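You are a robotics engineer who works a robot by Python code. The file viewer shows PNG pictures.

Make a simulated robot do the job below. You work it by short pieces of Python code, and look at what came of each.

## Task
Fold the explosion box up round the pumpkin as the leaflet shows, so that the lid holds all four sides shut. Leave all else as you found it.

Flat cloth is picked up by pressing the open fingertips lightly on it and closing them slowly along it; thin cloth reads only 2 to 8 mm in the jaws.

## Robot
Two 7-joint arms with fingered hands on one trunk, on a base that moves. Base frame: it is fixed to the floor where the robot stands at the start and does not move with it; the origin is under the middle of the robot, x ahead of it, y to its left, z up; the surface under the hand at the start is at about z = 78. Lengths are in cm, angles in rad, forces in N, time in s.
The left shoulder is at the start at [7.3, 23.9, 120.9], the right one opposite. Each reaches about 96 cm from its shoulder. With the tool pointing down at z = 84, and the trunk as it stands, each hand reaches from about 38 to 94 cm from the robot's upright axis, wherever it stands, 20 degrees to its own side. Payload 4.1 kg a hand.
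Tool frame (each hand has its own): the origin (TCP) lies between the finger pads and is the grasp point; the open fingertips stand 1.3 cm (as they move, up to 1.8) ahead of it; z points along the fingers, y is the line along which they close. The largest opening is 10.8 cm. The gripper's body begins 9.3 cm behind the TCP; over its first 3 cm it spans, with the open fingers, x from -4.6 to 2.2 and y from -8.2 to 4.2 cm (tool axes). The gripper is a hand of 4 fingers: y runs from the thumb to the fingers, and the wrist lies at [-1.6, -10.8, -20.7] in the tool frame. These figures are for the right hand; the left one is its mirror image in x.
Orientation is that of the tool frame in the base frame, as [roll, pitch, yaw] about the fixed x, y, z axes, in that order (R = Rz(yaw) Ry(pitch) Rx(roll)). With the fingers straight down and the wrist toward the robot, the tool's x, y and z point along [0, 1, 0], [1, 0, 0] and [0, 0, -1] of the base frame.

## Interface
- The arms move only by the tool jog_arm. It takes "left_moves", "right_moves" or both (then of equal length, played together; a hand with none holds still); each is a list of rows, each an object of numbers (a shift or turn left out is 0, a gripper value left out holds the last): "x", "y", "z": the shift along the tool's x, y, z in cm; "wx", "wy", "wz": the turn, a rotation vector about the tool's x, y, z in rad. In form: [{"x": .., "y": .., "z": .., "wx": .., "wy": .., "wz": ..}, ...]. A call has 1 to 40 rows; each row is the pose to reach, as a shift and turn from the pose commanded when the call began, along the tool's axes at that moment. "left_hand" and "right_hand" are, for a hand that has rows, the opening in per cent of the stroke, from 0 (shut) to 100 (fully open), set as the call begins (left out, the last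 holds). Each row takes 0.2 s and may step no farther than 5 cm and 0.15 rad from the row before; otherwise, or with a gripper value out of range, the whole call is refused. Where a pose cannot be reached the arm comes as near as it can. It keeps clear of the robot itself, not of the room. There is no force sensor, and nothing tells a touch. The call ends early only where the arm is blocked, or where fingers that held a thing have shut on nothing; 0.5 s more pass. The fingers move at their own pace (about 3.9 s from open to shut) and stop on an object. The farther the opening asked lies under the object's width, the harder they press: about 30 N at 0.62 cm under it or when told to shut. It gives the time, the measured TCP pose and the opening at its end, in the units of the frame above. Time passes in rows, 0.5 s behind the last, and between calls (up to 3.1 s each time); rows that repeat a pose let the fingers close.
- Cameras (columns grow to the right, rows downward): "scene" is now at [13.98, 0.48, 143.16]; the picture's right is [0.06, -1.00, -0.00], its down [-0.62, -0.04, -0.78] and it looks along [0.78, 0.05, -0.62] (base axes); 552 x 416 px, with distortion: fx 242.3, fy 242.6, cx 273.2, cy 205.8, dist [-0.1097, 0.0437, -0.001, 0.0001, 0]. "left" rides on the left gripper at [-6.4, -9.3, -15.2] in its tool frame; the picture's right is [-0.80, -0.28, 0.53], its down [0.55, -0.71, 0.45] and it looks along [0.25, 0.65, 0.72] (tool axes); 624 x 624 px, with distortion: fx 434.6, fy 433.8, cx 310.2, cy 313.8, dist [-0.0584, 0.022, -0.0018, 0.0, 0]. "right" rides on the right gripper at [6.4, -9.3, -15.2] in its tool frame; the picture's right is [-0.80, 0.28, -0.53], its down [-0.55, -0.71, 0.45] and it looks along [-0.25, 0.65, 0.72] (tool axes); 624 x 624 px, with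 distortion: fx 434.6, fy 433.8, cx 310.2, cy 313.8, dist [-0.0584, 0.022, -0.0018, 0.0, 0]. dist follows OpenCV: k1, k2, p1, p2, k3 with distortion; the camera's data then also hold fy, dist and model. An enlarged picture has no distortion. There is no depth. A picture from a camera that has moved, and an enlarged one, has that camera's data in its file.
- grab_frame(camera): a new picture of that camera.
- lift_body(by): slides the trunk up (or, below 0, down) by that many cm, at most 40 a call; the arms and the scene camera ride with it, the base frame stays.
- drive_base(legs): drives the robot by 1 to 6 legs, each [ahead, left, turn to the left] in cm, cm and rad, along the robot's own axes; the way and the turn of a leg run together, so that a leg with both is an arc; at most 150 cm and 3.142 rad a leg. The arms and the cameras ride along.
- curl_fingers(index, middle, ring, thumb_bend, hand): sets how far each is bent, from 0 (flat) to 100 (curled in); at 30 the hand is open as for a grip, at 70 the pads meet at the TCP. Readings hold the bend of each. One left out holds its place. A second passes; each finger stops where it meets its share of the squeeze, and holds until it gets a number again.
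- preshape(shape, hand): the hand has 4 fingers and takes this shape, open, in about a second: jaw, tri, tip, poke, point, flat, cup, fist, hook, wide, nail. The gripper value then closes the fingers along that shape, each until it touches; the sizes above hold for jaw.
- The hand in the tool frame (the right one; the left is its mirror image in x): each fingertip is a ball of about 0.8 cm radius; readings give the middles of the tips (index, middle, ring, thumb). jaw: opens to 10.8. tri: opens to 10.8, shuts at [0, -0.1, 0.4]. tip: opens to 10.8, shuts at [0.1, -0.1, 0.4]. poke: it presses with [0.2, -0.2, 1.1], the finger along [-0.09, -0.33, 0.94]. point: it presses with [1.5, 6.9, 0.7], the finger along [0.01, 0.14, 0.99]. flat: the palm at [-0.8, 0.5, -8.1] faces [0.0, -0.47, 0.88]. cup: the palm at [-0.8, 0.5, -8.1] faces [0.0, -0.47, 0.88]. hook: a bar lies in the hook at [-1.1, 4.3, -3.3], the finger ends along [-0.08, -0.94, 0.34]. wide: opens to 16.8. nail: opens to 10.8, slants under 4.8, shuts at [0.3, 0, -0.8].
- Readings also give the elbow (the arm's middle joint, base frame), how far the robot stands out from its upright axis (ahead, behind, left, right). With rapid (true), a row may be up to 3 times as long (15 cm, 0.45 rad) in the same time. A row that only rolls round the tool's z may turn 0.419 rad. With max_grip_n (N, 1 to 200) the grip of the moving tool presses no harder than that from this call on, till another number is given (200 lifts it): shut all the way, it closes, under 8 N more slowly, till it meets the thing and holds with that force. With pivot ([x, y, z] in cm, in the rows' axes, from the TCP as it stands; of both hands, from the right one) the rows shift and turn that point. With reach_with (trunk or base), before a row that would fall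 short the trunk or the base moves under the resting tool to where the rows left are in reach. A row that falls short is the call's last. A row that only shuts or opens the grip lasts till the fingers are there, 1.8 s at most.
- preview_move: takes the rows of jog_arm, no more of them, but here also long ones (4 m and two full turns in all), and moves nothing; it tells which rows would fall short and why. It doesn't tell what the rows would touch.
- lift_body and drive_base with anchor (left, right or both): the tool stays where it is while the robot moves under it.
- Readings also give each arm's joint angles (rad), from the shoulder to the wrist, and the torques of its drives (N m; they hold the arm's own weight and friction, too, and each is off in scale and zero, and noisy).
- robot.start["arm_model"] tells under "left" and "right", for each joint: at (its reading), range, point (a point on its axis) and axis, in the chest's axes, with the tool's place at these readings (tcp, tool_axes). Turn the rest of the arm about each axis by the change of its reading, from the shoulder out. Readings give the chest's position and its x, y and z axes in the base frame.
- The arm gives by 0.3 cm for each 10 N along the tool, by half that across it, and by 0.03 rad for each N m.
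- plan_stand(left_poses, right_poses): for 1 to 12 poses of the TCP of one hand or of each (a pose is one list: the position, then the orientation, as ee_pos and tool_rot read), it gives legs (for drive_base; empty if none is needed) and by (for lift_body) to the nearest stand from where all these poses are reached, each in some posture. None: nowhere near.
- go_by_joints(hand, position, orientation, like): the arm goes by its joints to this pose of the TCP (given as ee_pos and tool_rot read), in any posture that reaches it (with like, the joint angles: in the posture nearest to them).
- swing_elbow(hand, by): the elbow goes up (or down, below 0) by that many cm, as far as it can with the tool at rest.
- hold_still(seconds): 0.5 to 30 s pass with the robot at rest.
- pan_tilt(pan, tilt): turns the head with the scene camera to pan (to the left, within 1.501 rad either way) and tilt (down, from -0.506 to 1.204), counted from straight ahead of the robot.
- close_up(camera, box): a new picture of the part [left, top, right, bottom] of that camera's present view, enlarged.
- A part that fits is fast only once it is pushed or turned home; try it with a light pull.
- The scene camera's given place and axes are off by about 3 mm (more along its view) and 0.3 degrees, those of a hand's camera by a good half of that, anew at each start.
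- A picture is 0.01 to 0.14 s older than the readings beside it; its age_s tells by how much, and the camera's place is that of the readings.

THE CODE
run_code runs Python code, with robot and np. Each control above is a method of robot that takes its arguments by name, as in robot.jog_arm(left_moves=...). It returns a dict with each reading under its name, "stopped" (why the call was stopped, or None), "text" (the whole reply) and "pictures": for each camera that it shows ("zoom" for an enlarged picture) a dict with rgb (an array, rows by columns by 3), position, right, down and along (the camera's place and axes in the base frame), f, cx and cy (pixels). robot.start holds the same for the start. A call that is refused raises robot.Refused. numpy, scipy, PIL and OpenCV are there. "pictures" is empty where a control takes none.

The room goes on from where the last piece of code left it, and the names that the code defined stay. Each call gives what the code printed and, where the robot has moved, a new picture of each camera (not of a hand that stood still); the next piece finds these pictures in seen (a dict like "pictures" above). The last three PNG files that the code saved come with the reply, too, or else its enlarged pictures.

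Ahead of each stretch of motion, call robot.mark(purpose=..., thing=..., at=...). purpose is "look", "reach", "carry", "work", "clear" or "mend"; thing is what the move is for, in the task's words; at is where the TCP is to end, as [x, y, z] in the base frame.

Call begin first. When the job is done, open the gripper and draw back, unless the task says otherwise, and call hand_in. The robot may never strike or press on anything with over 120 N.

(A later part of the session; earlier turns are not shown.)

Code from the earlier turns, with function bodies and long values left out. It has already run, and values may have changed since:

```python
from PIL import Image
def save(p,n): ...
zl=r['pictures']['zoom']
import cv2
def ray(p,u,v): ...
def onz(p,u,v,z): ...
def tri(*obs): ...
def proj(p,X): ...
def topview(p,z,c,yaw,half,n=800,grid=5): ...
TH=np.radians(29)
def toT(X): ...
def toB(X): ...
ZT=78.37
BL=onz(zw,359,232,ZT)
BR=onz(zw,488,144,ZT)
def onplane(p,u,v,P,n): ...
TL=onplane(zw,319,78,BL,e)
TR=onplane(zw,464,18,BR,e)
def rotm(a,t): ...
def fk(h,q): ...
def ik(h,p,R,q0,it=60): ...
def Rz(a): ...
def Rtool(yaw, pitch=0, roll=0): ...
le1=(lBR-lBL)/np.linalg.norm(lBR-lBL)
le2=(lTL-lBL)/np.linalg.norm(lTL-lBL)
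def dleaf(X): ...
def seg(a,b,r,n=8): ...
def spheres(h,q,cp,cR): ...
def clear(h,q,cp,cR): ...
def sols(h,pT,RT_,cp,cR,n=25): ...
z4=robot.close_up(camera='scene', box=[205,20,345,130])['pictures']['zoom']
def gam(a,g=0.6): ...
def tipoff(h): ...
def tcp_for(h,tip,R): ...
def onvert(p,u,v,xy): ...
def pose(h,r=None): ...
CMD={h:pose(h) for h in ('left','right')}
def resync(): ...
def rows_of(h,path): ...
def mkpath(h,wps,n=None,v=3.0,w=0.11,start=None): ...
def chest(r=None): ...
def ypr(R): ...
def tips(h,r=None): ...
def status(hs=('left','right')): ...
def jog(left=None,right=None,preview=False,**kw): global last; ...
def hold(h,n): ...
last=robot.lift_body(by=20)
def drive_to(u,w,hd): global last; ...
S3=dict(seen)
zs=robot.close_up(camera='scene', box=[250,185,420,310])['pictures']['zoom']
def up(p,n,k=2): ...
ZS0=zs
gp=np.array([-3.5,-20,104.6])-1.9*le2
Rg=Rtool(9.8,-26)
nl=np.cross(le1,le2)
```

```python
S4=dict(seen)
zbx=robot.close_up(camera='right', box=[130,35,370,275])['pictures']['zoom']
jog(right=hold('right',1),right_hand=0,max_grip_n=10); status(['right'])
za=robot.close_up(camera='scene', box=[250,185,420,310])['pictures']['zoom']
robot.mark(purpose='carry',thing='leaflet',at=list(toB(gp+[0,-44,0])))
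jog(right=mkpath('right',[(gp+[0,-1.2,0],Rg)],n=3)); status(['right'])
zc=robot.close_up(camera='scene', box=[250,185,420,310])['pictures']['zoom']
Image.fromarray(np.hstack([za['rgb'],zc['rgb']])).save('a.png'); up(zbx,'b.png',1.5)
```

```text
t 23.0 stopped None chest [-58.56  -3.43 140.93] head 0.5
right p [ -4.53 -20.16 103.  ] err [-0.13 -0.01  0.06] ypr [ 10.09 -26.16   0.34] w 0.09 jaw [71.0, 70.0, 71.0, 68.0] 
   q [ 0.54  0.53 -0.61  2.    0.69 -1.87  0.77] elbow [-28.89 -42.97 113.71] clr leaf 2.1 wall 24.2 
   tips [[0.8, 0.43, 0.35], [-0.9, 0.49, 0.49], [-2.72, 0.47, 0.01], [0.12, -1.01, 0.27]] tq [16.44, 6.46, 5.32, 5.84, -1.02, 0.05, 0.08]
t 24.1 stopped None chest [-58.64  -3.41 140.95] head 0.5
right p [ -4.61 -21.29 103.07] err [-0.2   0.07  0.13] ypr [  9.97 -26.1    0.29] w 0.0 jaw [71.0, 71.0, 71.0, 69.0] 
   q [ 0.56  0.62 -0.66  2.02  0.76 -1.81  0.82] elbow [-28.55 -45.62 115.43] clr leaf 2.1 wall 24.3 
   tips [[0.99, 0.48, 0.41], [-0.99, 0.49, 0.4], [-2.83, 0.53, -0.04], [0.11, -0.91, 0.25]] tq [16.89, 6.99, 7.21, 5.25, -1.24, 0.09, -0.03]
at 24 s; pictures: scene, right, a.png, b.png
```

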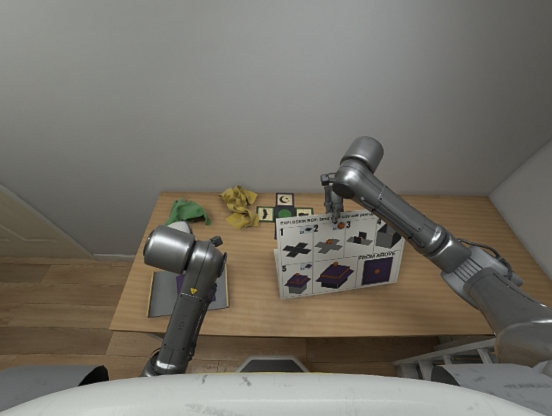

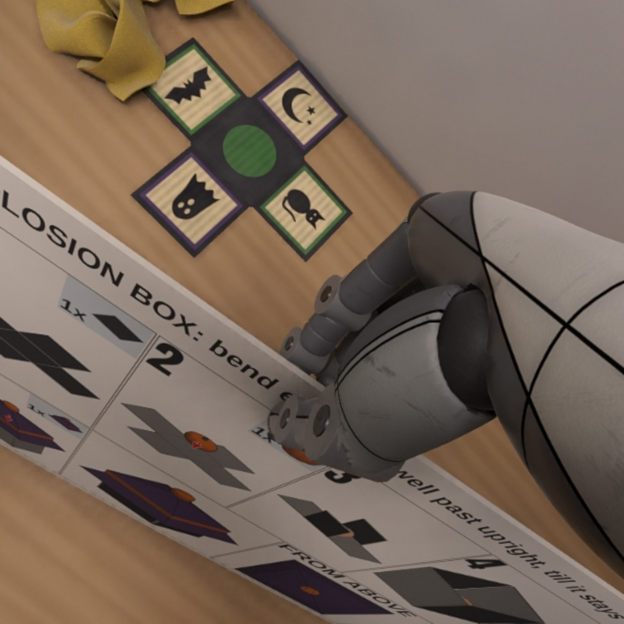

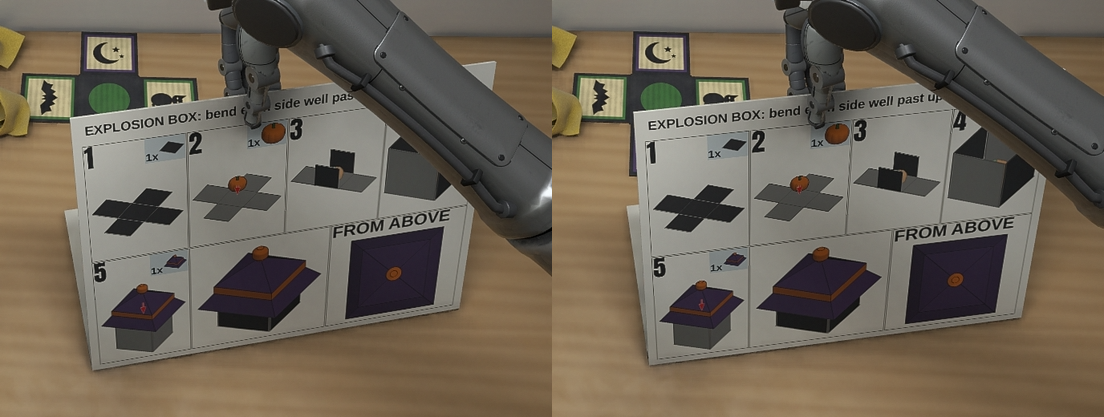

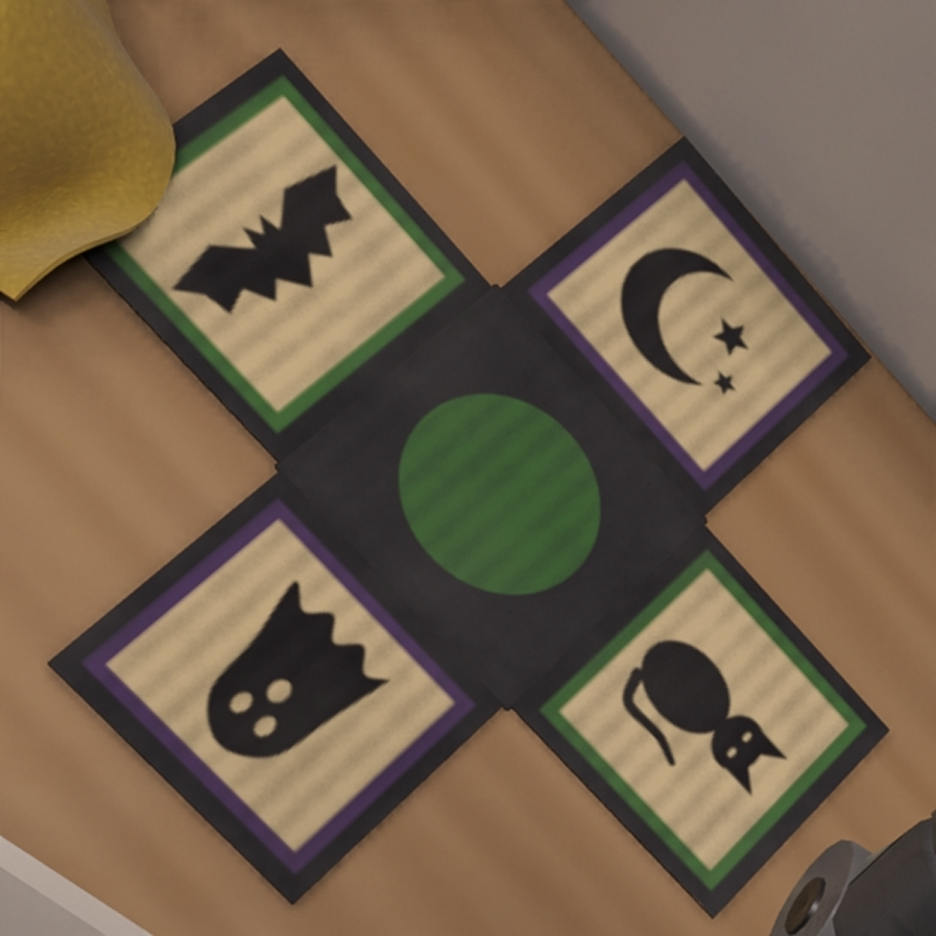

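```python
for n,a in [('bat far',(279,48)),('moon L',(683,137)),('moon R',(871,356)),('cat far',(889,730)),('cat near',(713,917)),('ghost R',(294,904)),('ghost L',(48,663)),('c1',(496,284)),('c2',(708,520)),('c3',(507,710)),('c4',(275,466)),('ctr',(499,494))]:
    print(n,toT(onz(zbx,a[0]/1.5,a[1]/1.5,78.62)))
jog(right=hold('right',2)+mkpath('right',[(gp+[0,-12,0],Rg)],v=1.5),right_hand=0,max_grip_n=30); status(['right'])
```

```text
bat far [19.14  4.01 78.62]
moon L [26.97 -4.35 78.62]
moon R [ 26.81 -12.5   78.62]
cat far [ 18.48 -20.44  78.62]
cat near [ 10.32 -20.23  78.62]
ghost R [  2.42 -11.99  78.62]
ghost L [ 2.6  -3.8  78.62]
c1 [19.06 -4.01 78.62]
c2 [ 18.86 -12.52  78.62]
c3 [ 10.33 -12.31  78.62]
c4 [10.55 -3.81 78.62]
ctr [14.65 -8.11 78.62]
t 27.6 stopped None chest [-58.51  -3.5  140.83] head 0.5
right p [ -4.56 -32.12 102.99] err [-0.16  0.04  0.05] ypr [ 10.03 -25.99   0.29] w 0.0 jaw [71.0, 71.0, 71.0, 69.0] 
   q [ 0.48  0.85 -0.57  2.02  0.89 -1.66  0.69] elbow [-32.41 -52.96 119.56] clr leaf 1.3 wall 24.1 
   tips [[0.99, 0.48, 0.41], [-1.03, 0.41, 0.44], [-2.7, 0.35, -0.02], [0.07, -0.83, 0.31]] tq [16.6, 11.42, 8.21, 5.06, -1.17, 0.08, 0.04]
at 28 s; pictures: scene, right
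```

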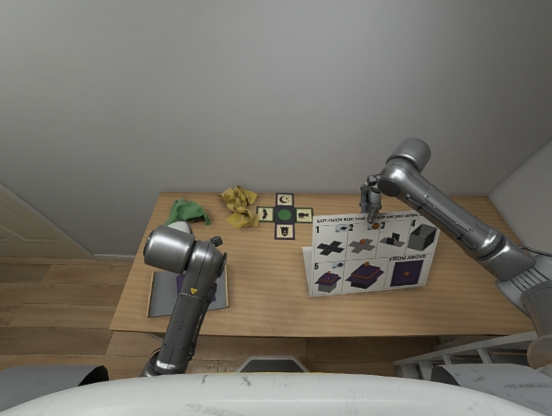

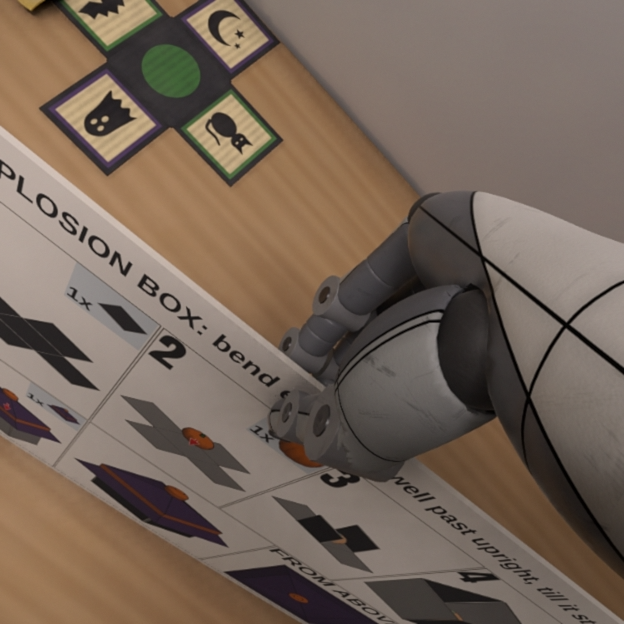

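```python
print(toT(onz(seen['scene'],407,358,0)))
jog(right=mkpath('right',[(gp+[3,-42,0],Rtool(12,-26))],v=2.2)); status(['right'])
```

```text
[-32.77 -82.11   0.  ]
t 31.5 stopped None chest [-58.58  -3.66 140.81] head 0.5
right p [ -1.49 -62.18 102.99] err [-0.09 -0.03  0.05] ypr [ 11.92 -25.87   0.11] w 0.0 jaw [71.0, 71.0, 71.0, 69.0] 
   q [ 0.44  1.12 -0.37  1.43  1.19 -1.4  -0.04] elbow [-36.68 -60.22 126.69] clr leaf 15.1 wall 21.2 
   tips [[0.82, 0.47, 0.4], [-1.01, 0.33, 0.43], [-2.74, 0.18, 0.0], [0.06, -0.94, 0.26]] tq [16.81, 20.59, 8.55, 3.59, -1.29, 0.16, -0.02]
at 31 s; pictures: scene, right
```

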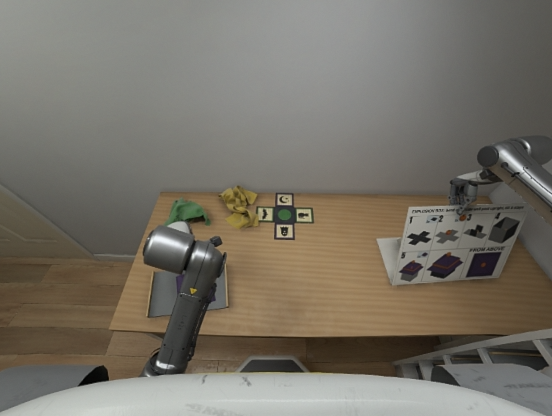

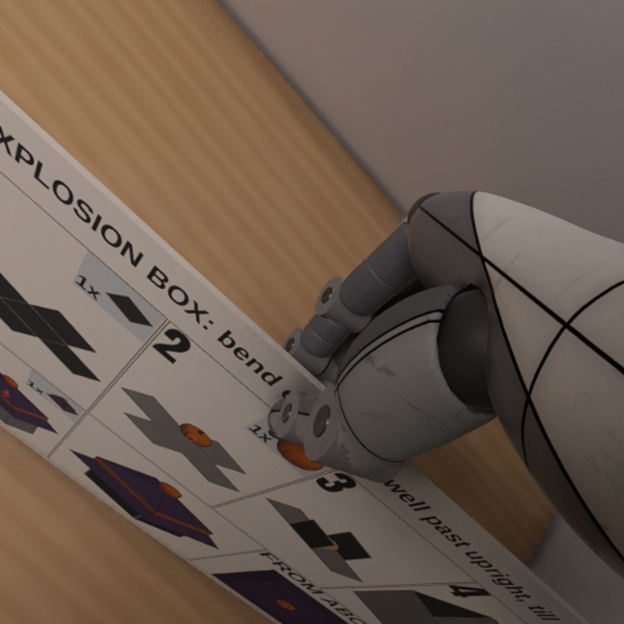

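```python
p0,R0=CMD['right']; GL=(p0.copy(),R0.copy())
robot.mark(purpose='clear',thing='leaflet',at=list(toB(p0+5*le2)))
jog(right=hold('right',1),right_hand=35,max_grip_n=200)
tgt=np.array([9.3,-8.0,82.5])
robot.mark(purpose='reach',thing='explosion box',at=list(toB([9.3,-8,79.7])))
pa=mkpath('right',[(p0+[2.3,1,6.5],R0),([4,-42,110],Rtool(10,-15)),([7,-20,102],Rtool(8,-4)),([9,-9,89],Rtool(8,0)),(tgt,Rtool(8,0))],v=3.3)
print(len(pa)); jog(right=pa,preview=True)
zs=robot.close_up(camera='scene', box=[365,185,535,310])['pictures']['zoom']; up(zs,'a.png'); ZS1=zs
```

```text
27
every row is in reach
right fingertips at the last pose, as now bent (base frame): [[91.5, -0.3, 82.1], [92.6, -1.8, 82.1], [93.7, -3.1, 82.6], [87.9, -4.3, 82.3]]
at 33 s; pictures: scene, right, a.png
```

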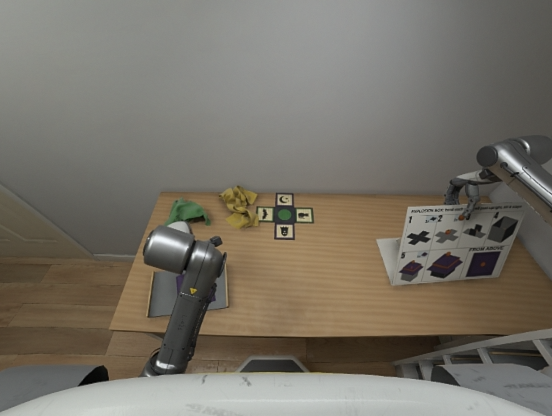

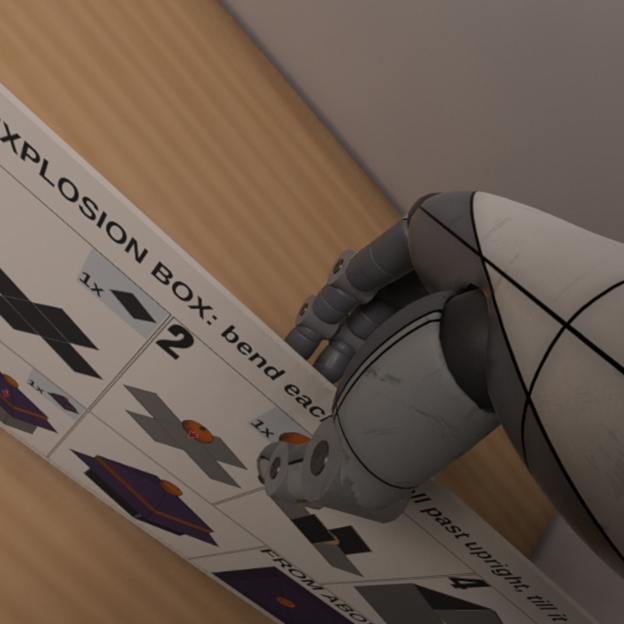

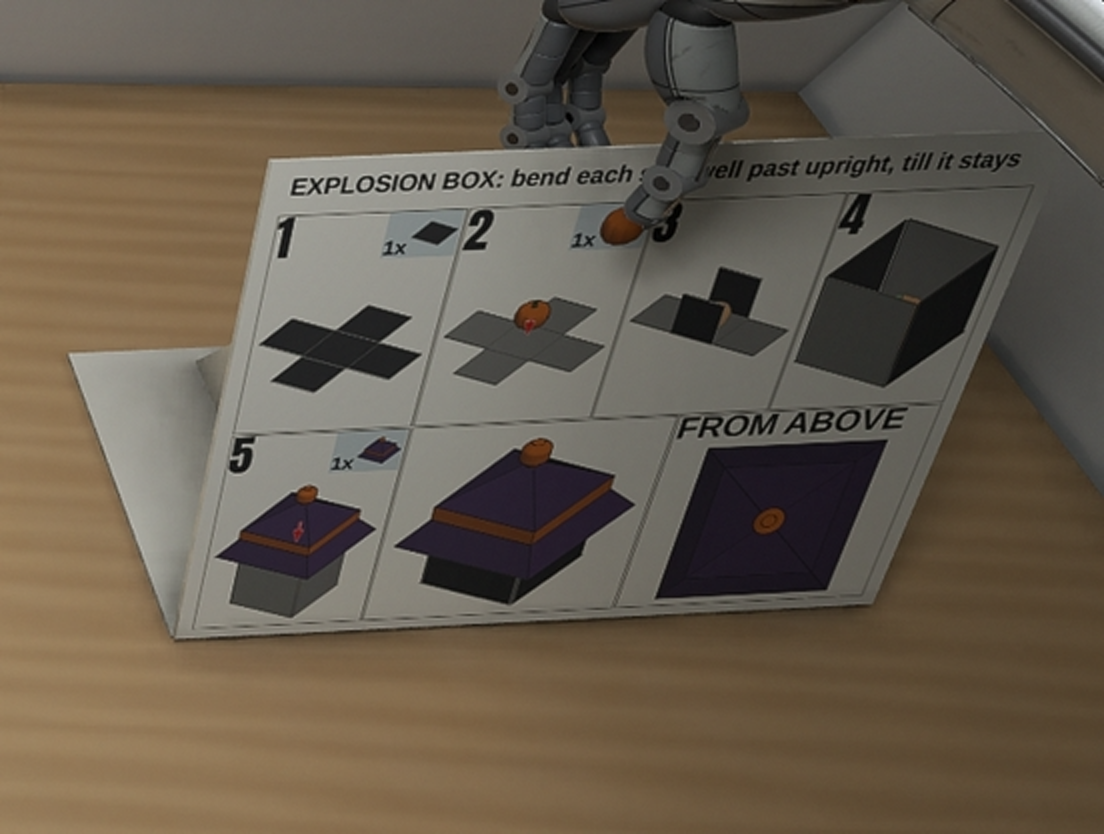

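```python
LEAF0=dict(BL=toT(onz(ZS0,184/2,738/2,ZT)),TL=toT(onz(ZS0,140/2,231/2,104.6)),le1=le1.copy(),le2=le2.copy()); print(LEAF0)
lBL=toT(onz(ZS1,175/2,640/2,ZT)); lBR=toT(onz(ZS1,872/2,604/2,ZT)); lTL=toT(onz(ZS1,269/2,159/2,104.6)); lTR=toT(onz(ZS1,1073/2,130/2,104.6))
le1=(lBR-lBL)/np.linalg.norm(lBR-lBL); le2=(lTL-lBL)/np.linalg.norm(lTL-lBL); print(lBL,lBR,lTL,lTR,le1,le2)
def simclear(h,pa):
    cp,cR=chest(); q=np.array(last[h+'_joint angles']); out=[]
    for p,R in pa:
        q,ok=ik(h,cR.T@(p-cp),cR.T@R,q); out.append(clear(h,q,cp,cR)[0] if ok else -99)
    return np.array(out),q
c,q=simclear('right',pa); print(c)
if c[3:].min()>3:
    jog(right=pa); status(['right'])
```

```text
{'BL': array([-21.28,  -5.05,  78.37]), 'TL': array([ -6.48,  -2.62, 104.6 ]), 'le1': array([ 0.17, -0.99,  0.  ]), 'le2': array([0.48, 0.08, 0.88])}
[-16.55 -45.3   78.37] [-14.12 -87.15  78.37] [ -1.48 -44.25 104.6 ] [  0.67 -85.96 104.6 ] [ 0.06 -1.    0.  ] [0.5  0.03 0.87]
[ 4.47  6.86  8.71  9.33  9.74 10.14 10.53 10.9  11.24 11.56 12.09 12.89 14.   15.31 16.58 17.3  16.87 16.76 16.91 17.32 17.91 18.54 19.09 19.5  19.85 20.19
 20.46]
t 39.7 stopped None chest [-58.59  -3.22 140.94] head 0.5
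right p [ 9.2  -7.93 82.48] err [-0.1   0.07 -0.02] ypr [ 8.08 -0.03 -0.06] w 3.71 jaw [56.0, 56.0, 56.0, 56.0] 
   q [ 0.58  0.23 -0.95  1.15  0.08 -0.9   0.96] elbow [-28.17 -30.76 110.38] clr leaf 20.7 wall 13.9 
   tips [[0.78, 2.62, 0.5], [-0.95, 2.62, 0.45], [-2.68, 2.65, -0.03], [-0.19, -2.7, 0.23]] tq [17.72, 0.87, 4.25, 6.71, -1.25, 0.35, 0.03]
at 40 s; pictures: scene, right
```

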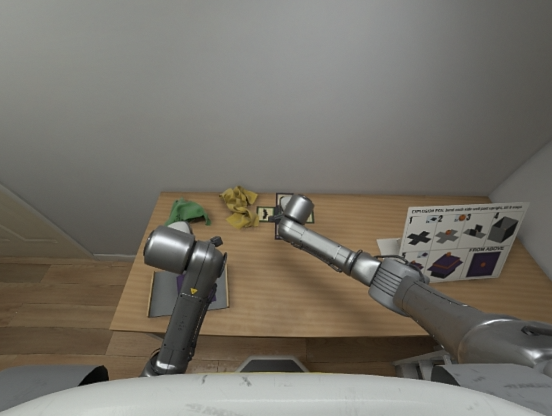

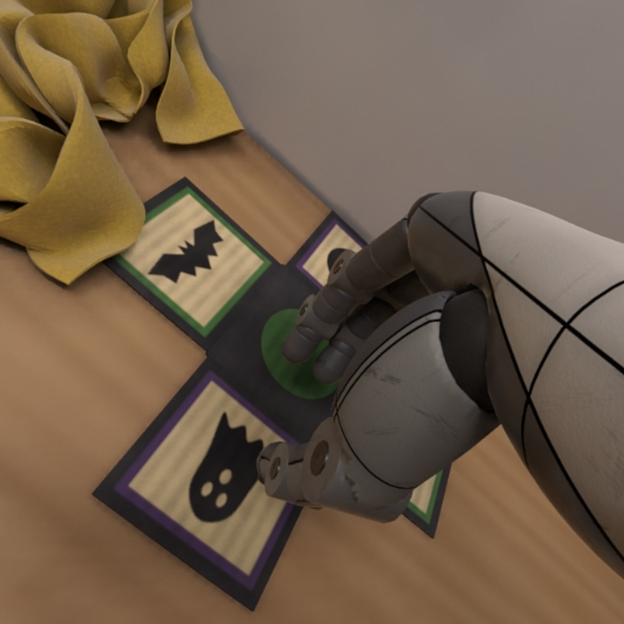

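```python
r5=seen['right']
for n,o in [('ghost L',[(r5,92,493),(zbx,48/1.5,663/1.5)]),('ghost R',[(r5,254,612),(zbx,294/1.5,904/1.5)]),('bat far',[(r5,187,177),(zbx,279/1.5,48/1.5)]),('cat near',[(r5,433,539),(zbx,713/1.5,917/1.5)]),('cloth',[(r5,67,286),(zbx,17/1.5,301/1.5)])]:
    X,e_=tri(*o); print(n,toT(X),e_, toT(onz(*o[0],78.62)))
z7=robot.close_up(camera='right', box=[235,310,365,520])['pictures']['zoom']; Image.fromarray(gam(cv2.resize(z7['rgb'],None,fx=1.5,fy=1.5))).save('a.png')
z8=robot.close_up(camera='right', box=[40,190,230,380])['pictures']['zoom']; Image.fromarray(gam(cv2.resize(z8['rgb'],None,fx=1.5,fy=1.5))).save('b.png')
```

```text
ghost L [ 2.64 -3.69 78.23] [0.06, 0.06] [ 2.51 -3.67 78.62]
ghost R [  2.42 -11.97  78.28] [0.08, 0.08] [  2.29 -11.79  78.62]
bat far [19.22  4.03 78.45] [0.06, 0.06] [19.01  3.91 78.62]
cat near [ 10.4  -20.31  78.2 ] [0.1, 0.1] [ 10.05 -19.92  78.62]
cloth [ 9.07  3.36 77.71] [0.06, 0.06] [ 8.57  3.03 78.62]
at 40 s; pictures: a.png, b.png
```

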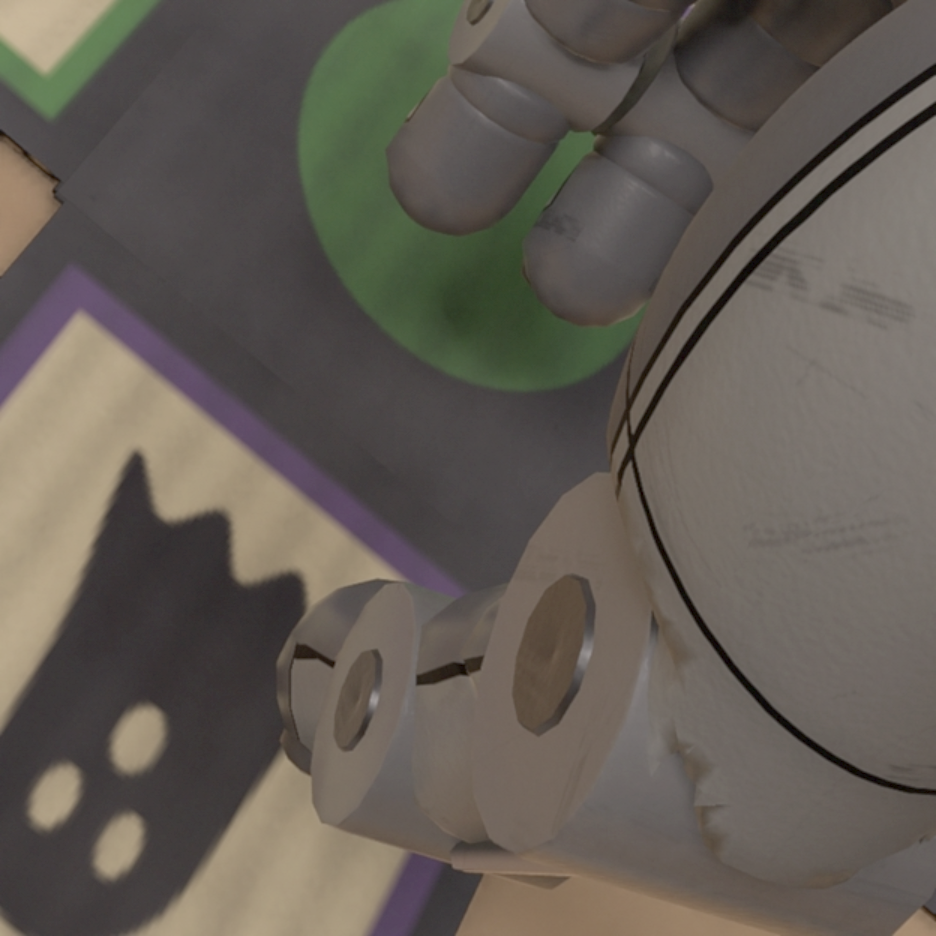

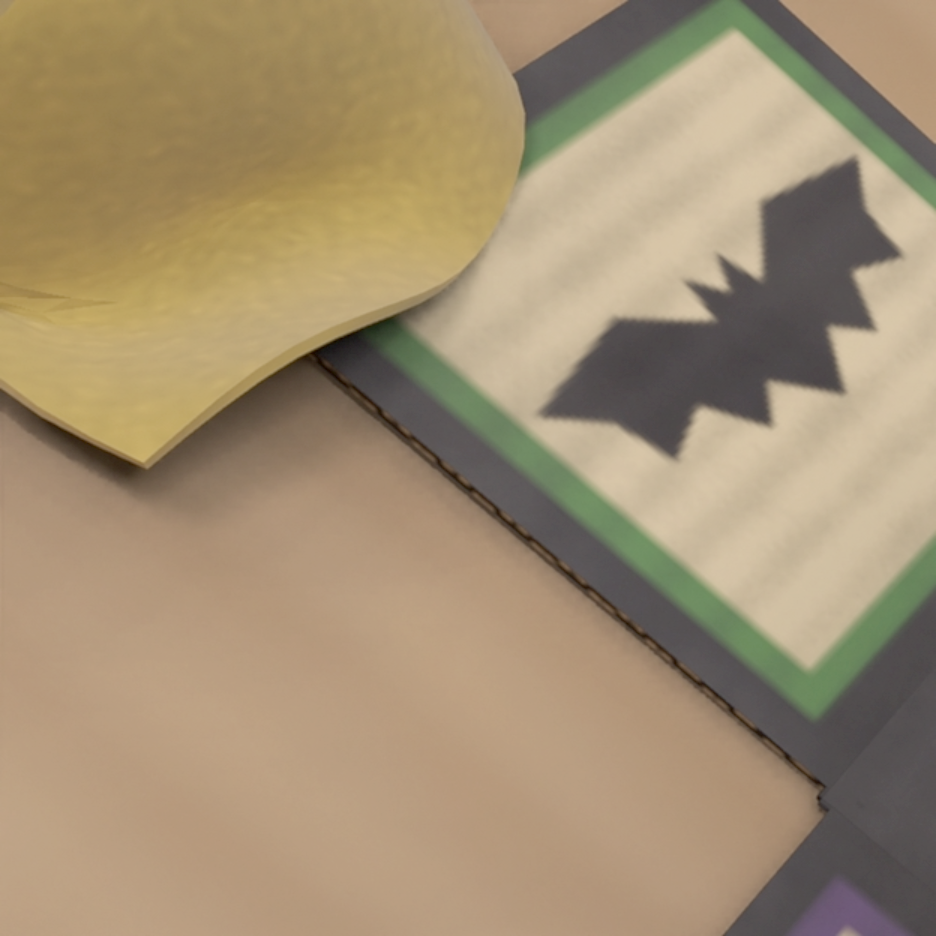

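```python
Rd=Rtool(8,2)
jog(right=mkpath('right',[([9.3,-8,79.45],Rd)],n=5)); status(['right']); print(tips('right'))
z7=robot.close_up(camera='right', box=[235,310,365,520])['pictures']['zoom']; Image.fromarray(gam(cv2.resize(z7['rgb'],None,fx=1.5,fy=1.5))).save('a.png')
```

```text
t 41.2 stopped None chest [-58.6   -3.2  140.94] head 0.5
right p [ 9.24 -8.07 79.51] err [-0.06 -0.07  0.06] ypr [8.08 1.87 0.11] w 3.69 jaw [56.0, 56.0, 56.0, 56.0] 
   q [ 0.56  0.19 -0.95  1.03 -0.01 -0.78  1.01] elbow [-28.91 -29.95 109.58] clr leaf 21.2 wall 14.1 
   tips [[0.78, 2.62, 0.5], [-0.95, 2.62, 0.45], [-2.68, 2.65, -0.03], [-0.19, -2.7, 0.23]] tq [17.42, 1.06, 3.56, 5.99, -1.14, 0.03, 0.0]
[[ 11.73  -6.93  79.1 ]
 [ 11.98  -8.64  79.14]
 [ 12.23 -10.35  79.62]
 [  6.6   -8.64  79.19]]
at 41 s; pictures: scene, right, a.png
```

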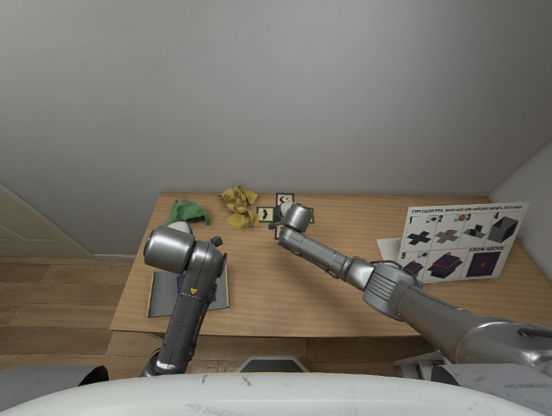

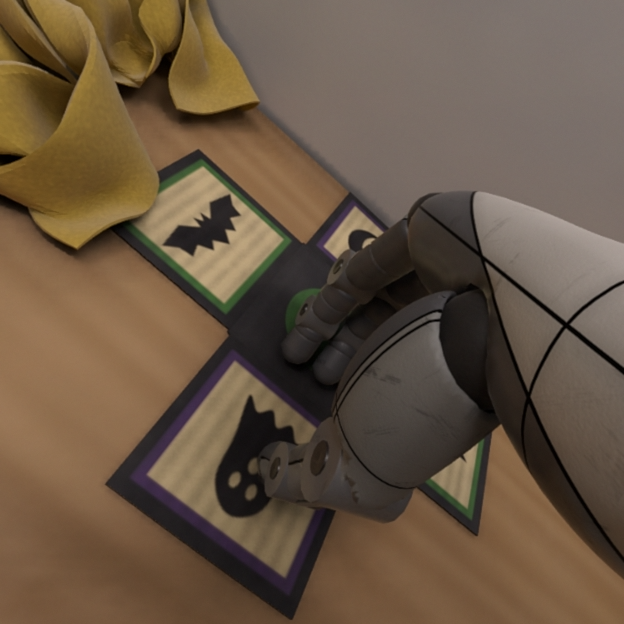

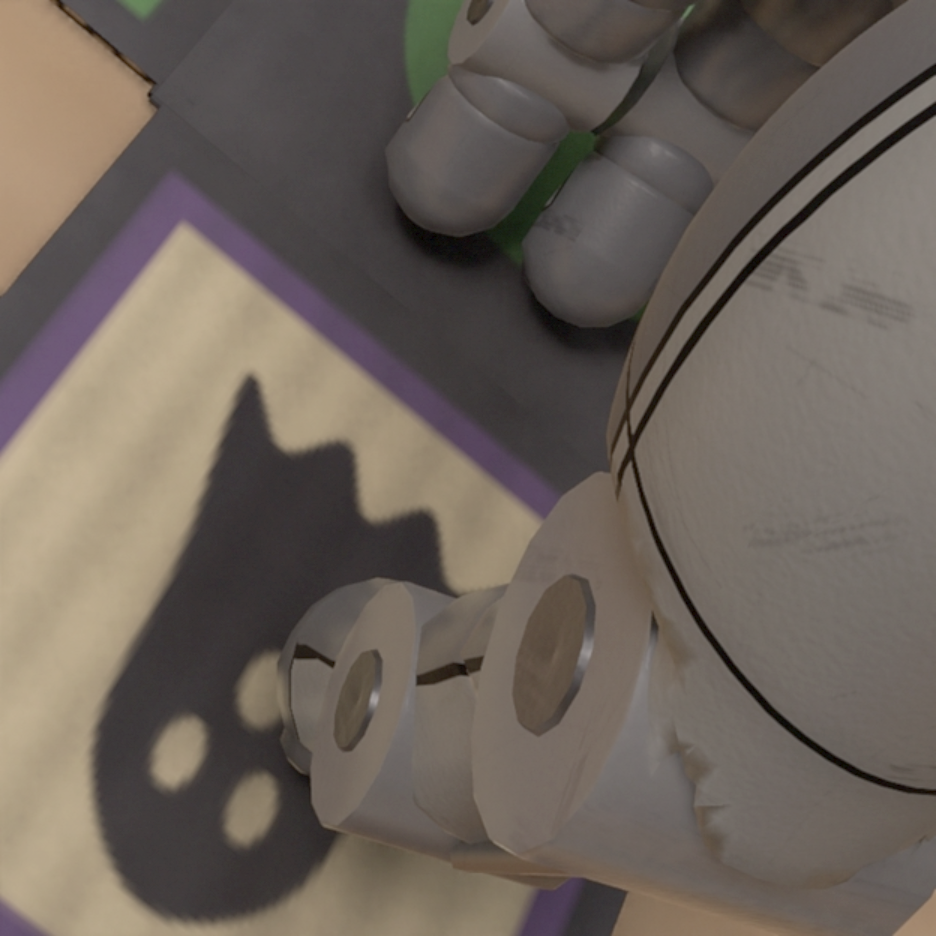

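```python
r6=seen['right']
robot.mark(purpose='carry',thing='explosion box',at=list(toB([-9.4,-4,79.2])))
jog(right=mkpath('right',[([9.3,-8,79.18],Rd)],n=1)+mkpath('right',[([8.6,-11.5,79.18],Rd)],n=5,start=(np.array([9.3,-8,79.18]),Rd))); status(['right']); print(tips('right'))
```

```text
t 42.8 stopped None chest [-58.72  -3.32 140.94] head 0.5
right p [  8.41 -11.29  79.52] err [-0.19  0.21  0.34] ypr [8.14 1.75 0.23] w 3.45 jaw [56.0, 56.0, 56.0, 58.0] 
   q [ 0.52  0.26 -0.93  1.11  0.02 -0.78  0.98] elbow [-29.98 -32.28 109.18] clr leaf 19.5 wall 14.8 
   tips [[0.78, 2.62, 0.5], [-0.95, 2.62, 0.45], [-2.68, 2.65, -0.03], [-0.19, -2.52, 0.21]] tq [12.49, 4.26, 3.04, 3.27, -0.64, -0.82, -0.25]
[[ 10.91 -10.15  79.1 ]
 [ 11.15 -11.86  79.15]
 [ 11.41 -13.57  79.62]
 [  5.95 -11.84  79.23]]
at 43 s; pictures: scene, right
```

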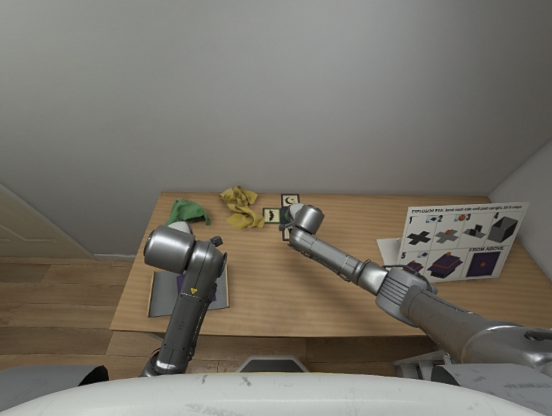

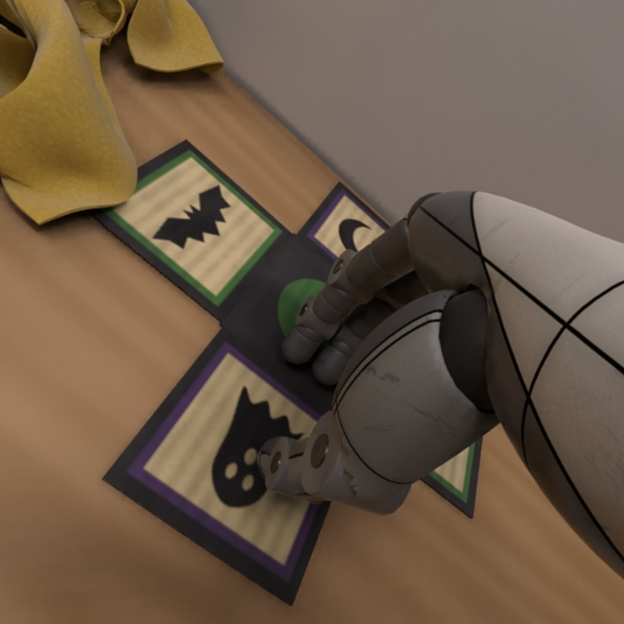

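```python
r7=seen['right']
for n,a,b in [('near corner',(79,249),(41,226)),('far corner',(259,101),(224,65)),('bat far',(199,149),(187,140)),('ghost L',(106,483),(102,478)),('ghost R',(292,620),(292,606))]:
    print(n,toT(onz(r6,*a,78.3)),toT(onz(r7,*b,78.3)))
zs=robot.close_up(camera='scene', box=[200,170,330,260])['pictures']['zoom']
c0=toB([14,2,0])[:2]
Image.fromarray(np.hstack([topview(z4,78.3,c0,TH,22,600),topview(zs,78.3,c0,TH,22,600)])).save('a.png')
zl2=robot.grab_frame(camera='left')['pictures']['left']
Image.fromarray(np.hstack([S3['left']['rgb'][0:312,312:],zl2['rgb'][0:312,312:]])).resize((1248,624)).save('b.png')
z8=robot.close_up(camera='right', box=[0,40,240,280])['pictures']['zoom']; Image.fromarray(gam(cv2.resize(z8['rgb'],None,fx=1.5,fy=1.5))).save('c.png')
```

```text
near corner [ 8.92  3.11 78.3 ] [ 8.02  1.43 78.3 ]
far corner [27.85  4.77 78.3 ] [27.66  4.95 78.3 ]
bat far [19.15  4.03 78.3 ] [18.41  1.51 78.3 ]
ghost L [ 2.48 -3.76 78.3 ] [ 1.92 -6.83 78.3 ]
ghost R [  2.26 -12.    78.3 ] [  2.01 -15.04  78.3 ]
at 43 s; pictures: a.png, b.png, c.png
```

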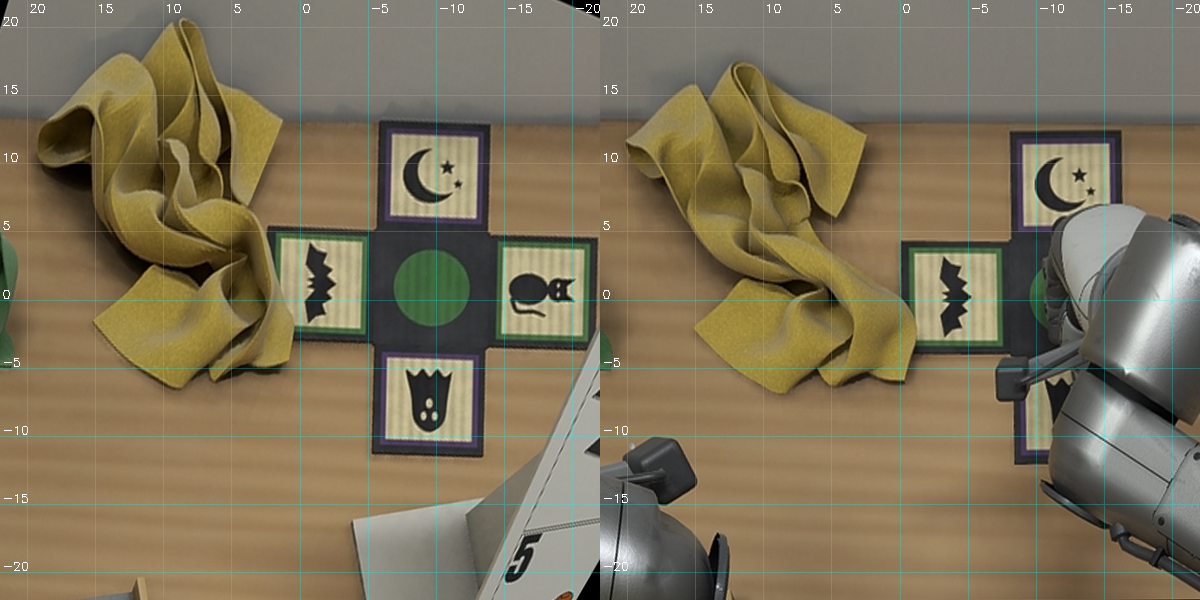

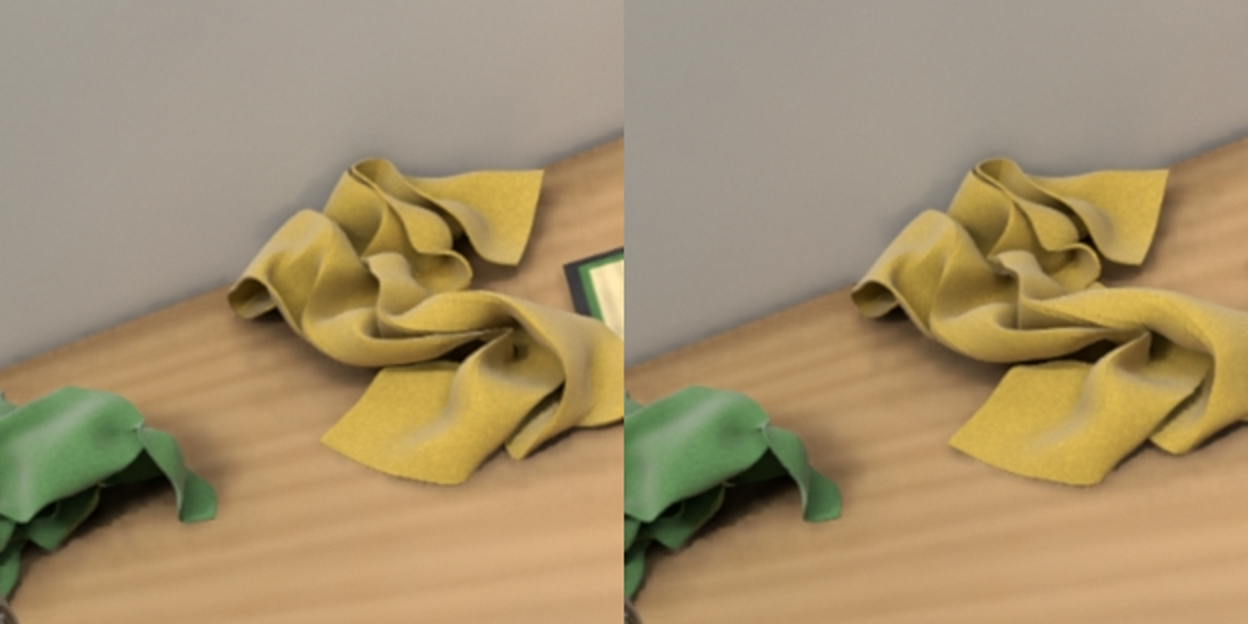

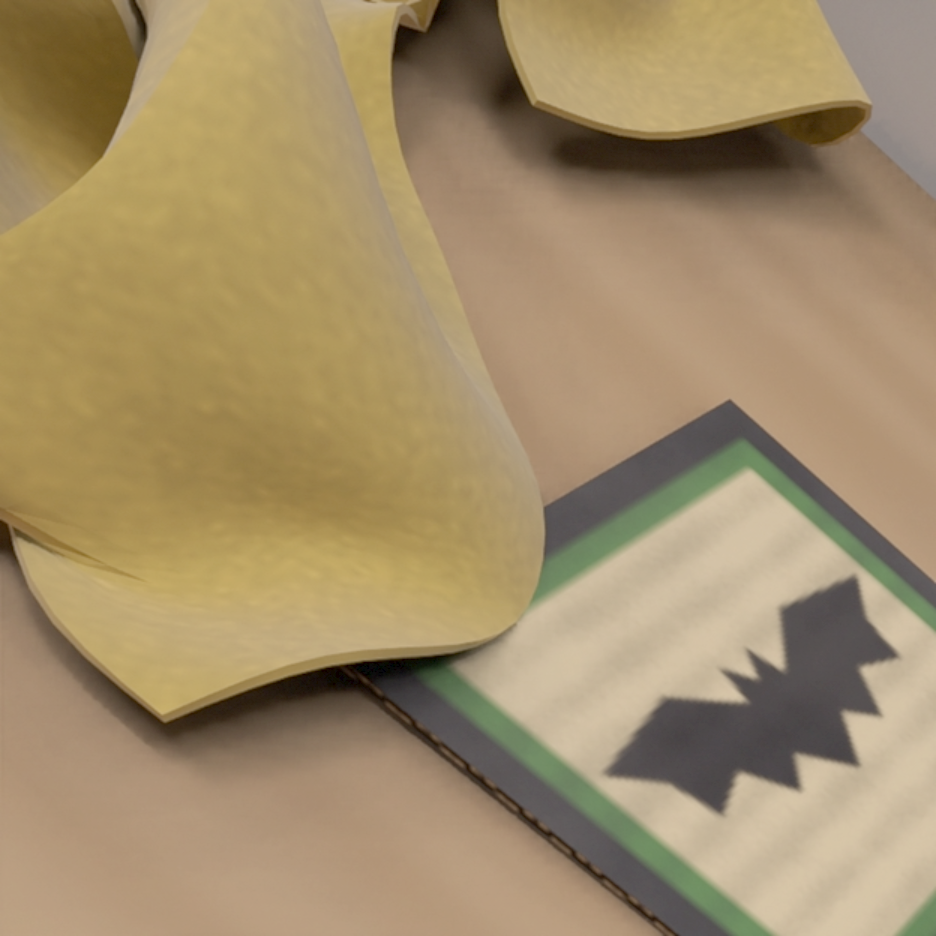

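```python
jog(right=mkpath('right',[([8.4,-16,79.25],Rd)],n=3)); status(['right'])
```

```text
t 43.9 stopped None chest [-58.64  -3.36 140.83] head 0.5
right p [  8.32 -15.79  79.56] err [-0.08  0.21  0.31] ypr [8.14 1.75 0.17] w 3.61 jaw [56.0, 56.0, 56.0, 57.0] 
   q [ 0.5   0.35 -0.93  1.18  0.07 -0.76  0.96] elbow [-30.66 -35.92 109.68] clr leaf 17.2 wall 14.9 
   tips [[0.78, 2.62, 0.5], [-0.95, 2.62, 0.45], [-2.68, 2.65, -0.03], [-0.21, -2.91, 0.46]] tq [14.34, 5.71, 3.58, 3.44, -0.84, -0.43, -0.12]
at 44 s; pictures: scene, right
```

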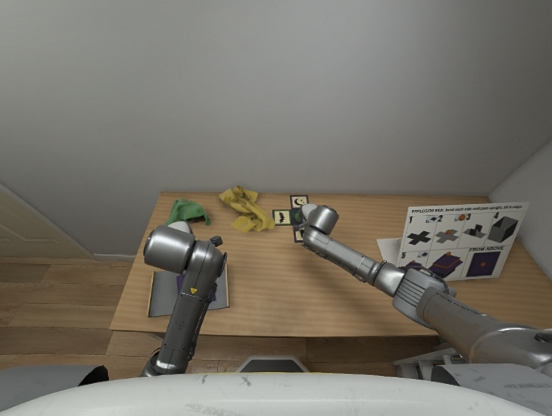

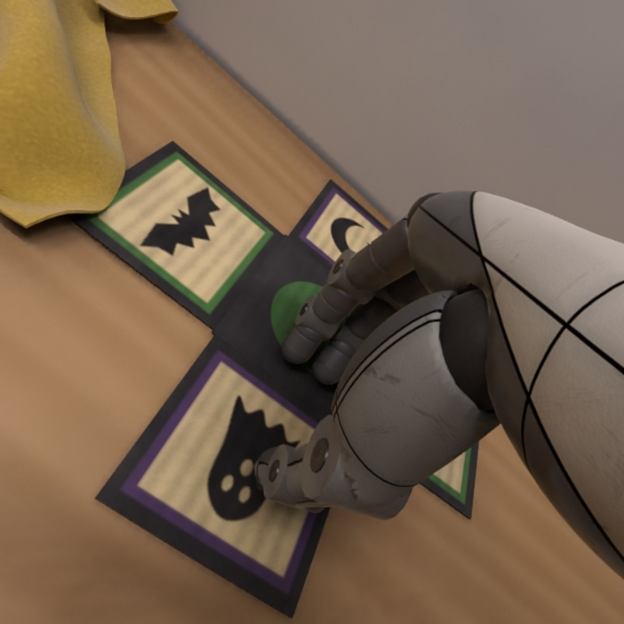

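```python
zs=robot.close_up(camera='scene', box=[200,170,330,260])['pictures']['zoom']
Image.fromarray(np.hstack([topview(z4,78.3,c0,TH,22,600),topview(zs,78.3,c0,TH,22,600)])).save('a.png')
z8=robot.close_up(camera='right', box=[0,90,200,290])['pictures']['zoom']; Image.fromarray(gam(cv2.resize(z8['rgb'],None,fx=1.5,fy=1.5))).save('c.png')
```

```text
at 44 s; pictures: a.png, c.png
```

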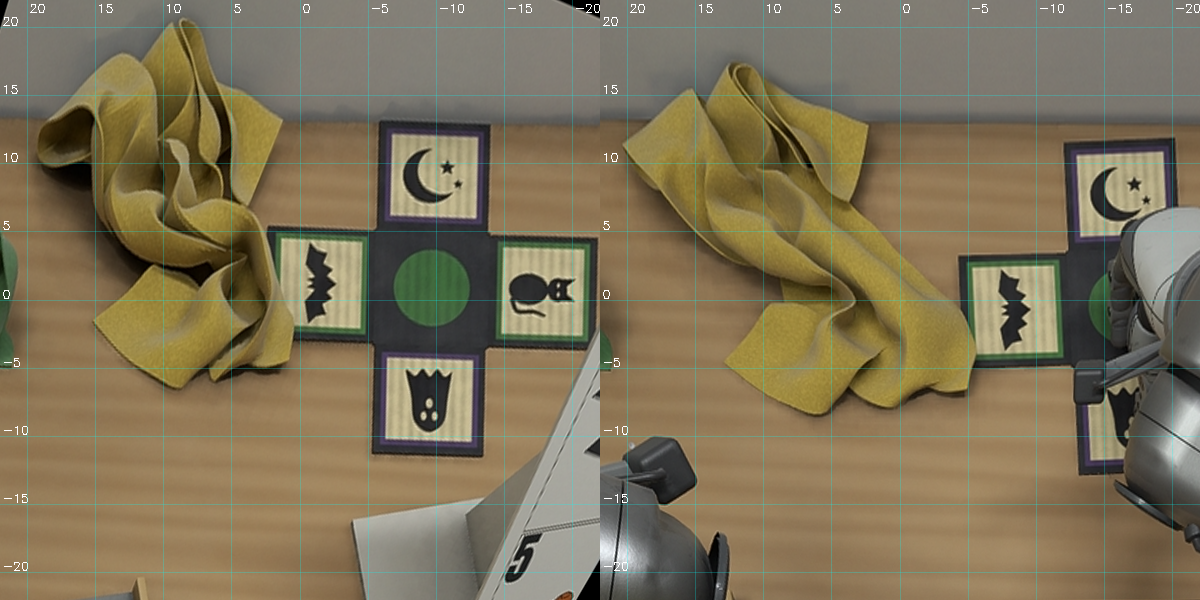

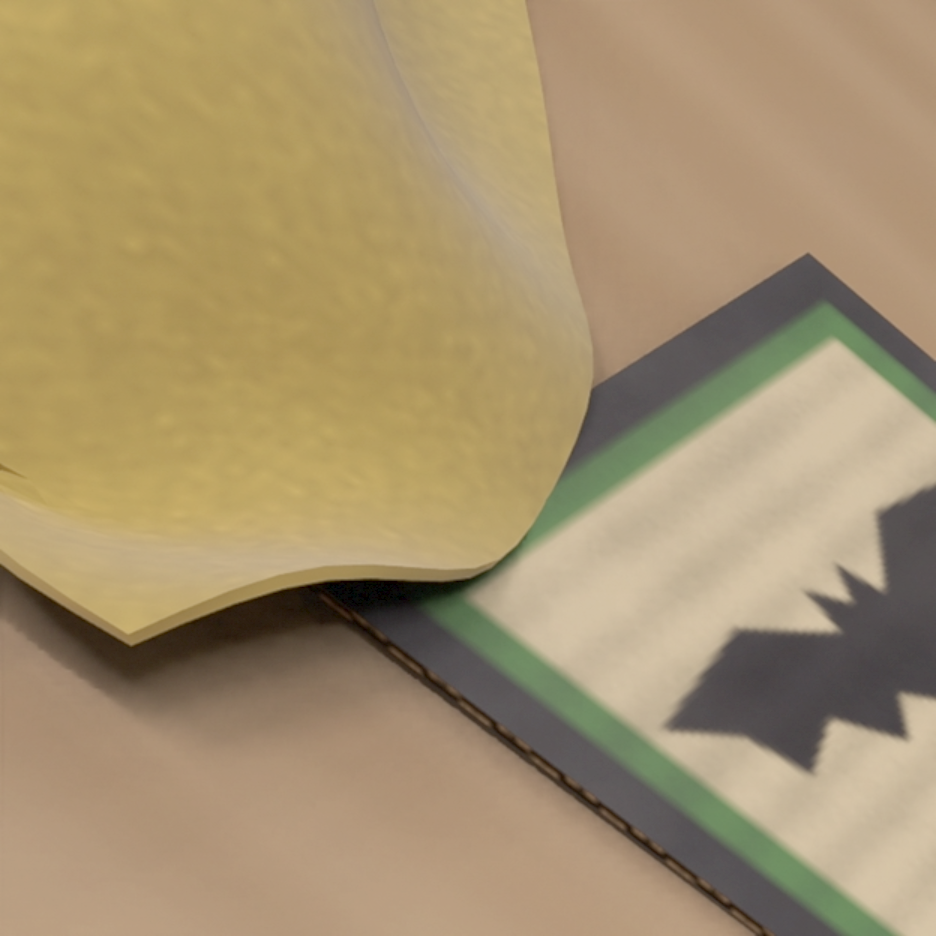

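```python
uv=proj(seen['scene'],toB([9,-2.5,78.5]))[0]; print(uv)
zs=robot.close_up(camera='scene', box=[uv[0]-20,uv[1]-15,uv[0]+20,uv[1]+15])['pictures']['zoom']; Image.fromarray(gam(cv2.resize(zs['rgb'],None,fx=1.5,fy=1.5))).save('a.png')
z8=robot.close_up(camera='right', box=[50,160,140,250])['pictures']['zoom']; Image.fromarray(gam(cv2.resize(z8['rgb'],None,fx=1.5,fy=1.5),.45)).save('c.png')
Image.fromarray(gam(cv2.resize(zl['rgb'][180:400,60:300],None,fx=4,fy=4))).save('b.png')
```

```text
[272.54 225.39]
at 44 s; pictures: a.png, c.png, b.png
```

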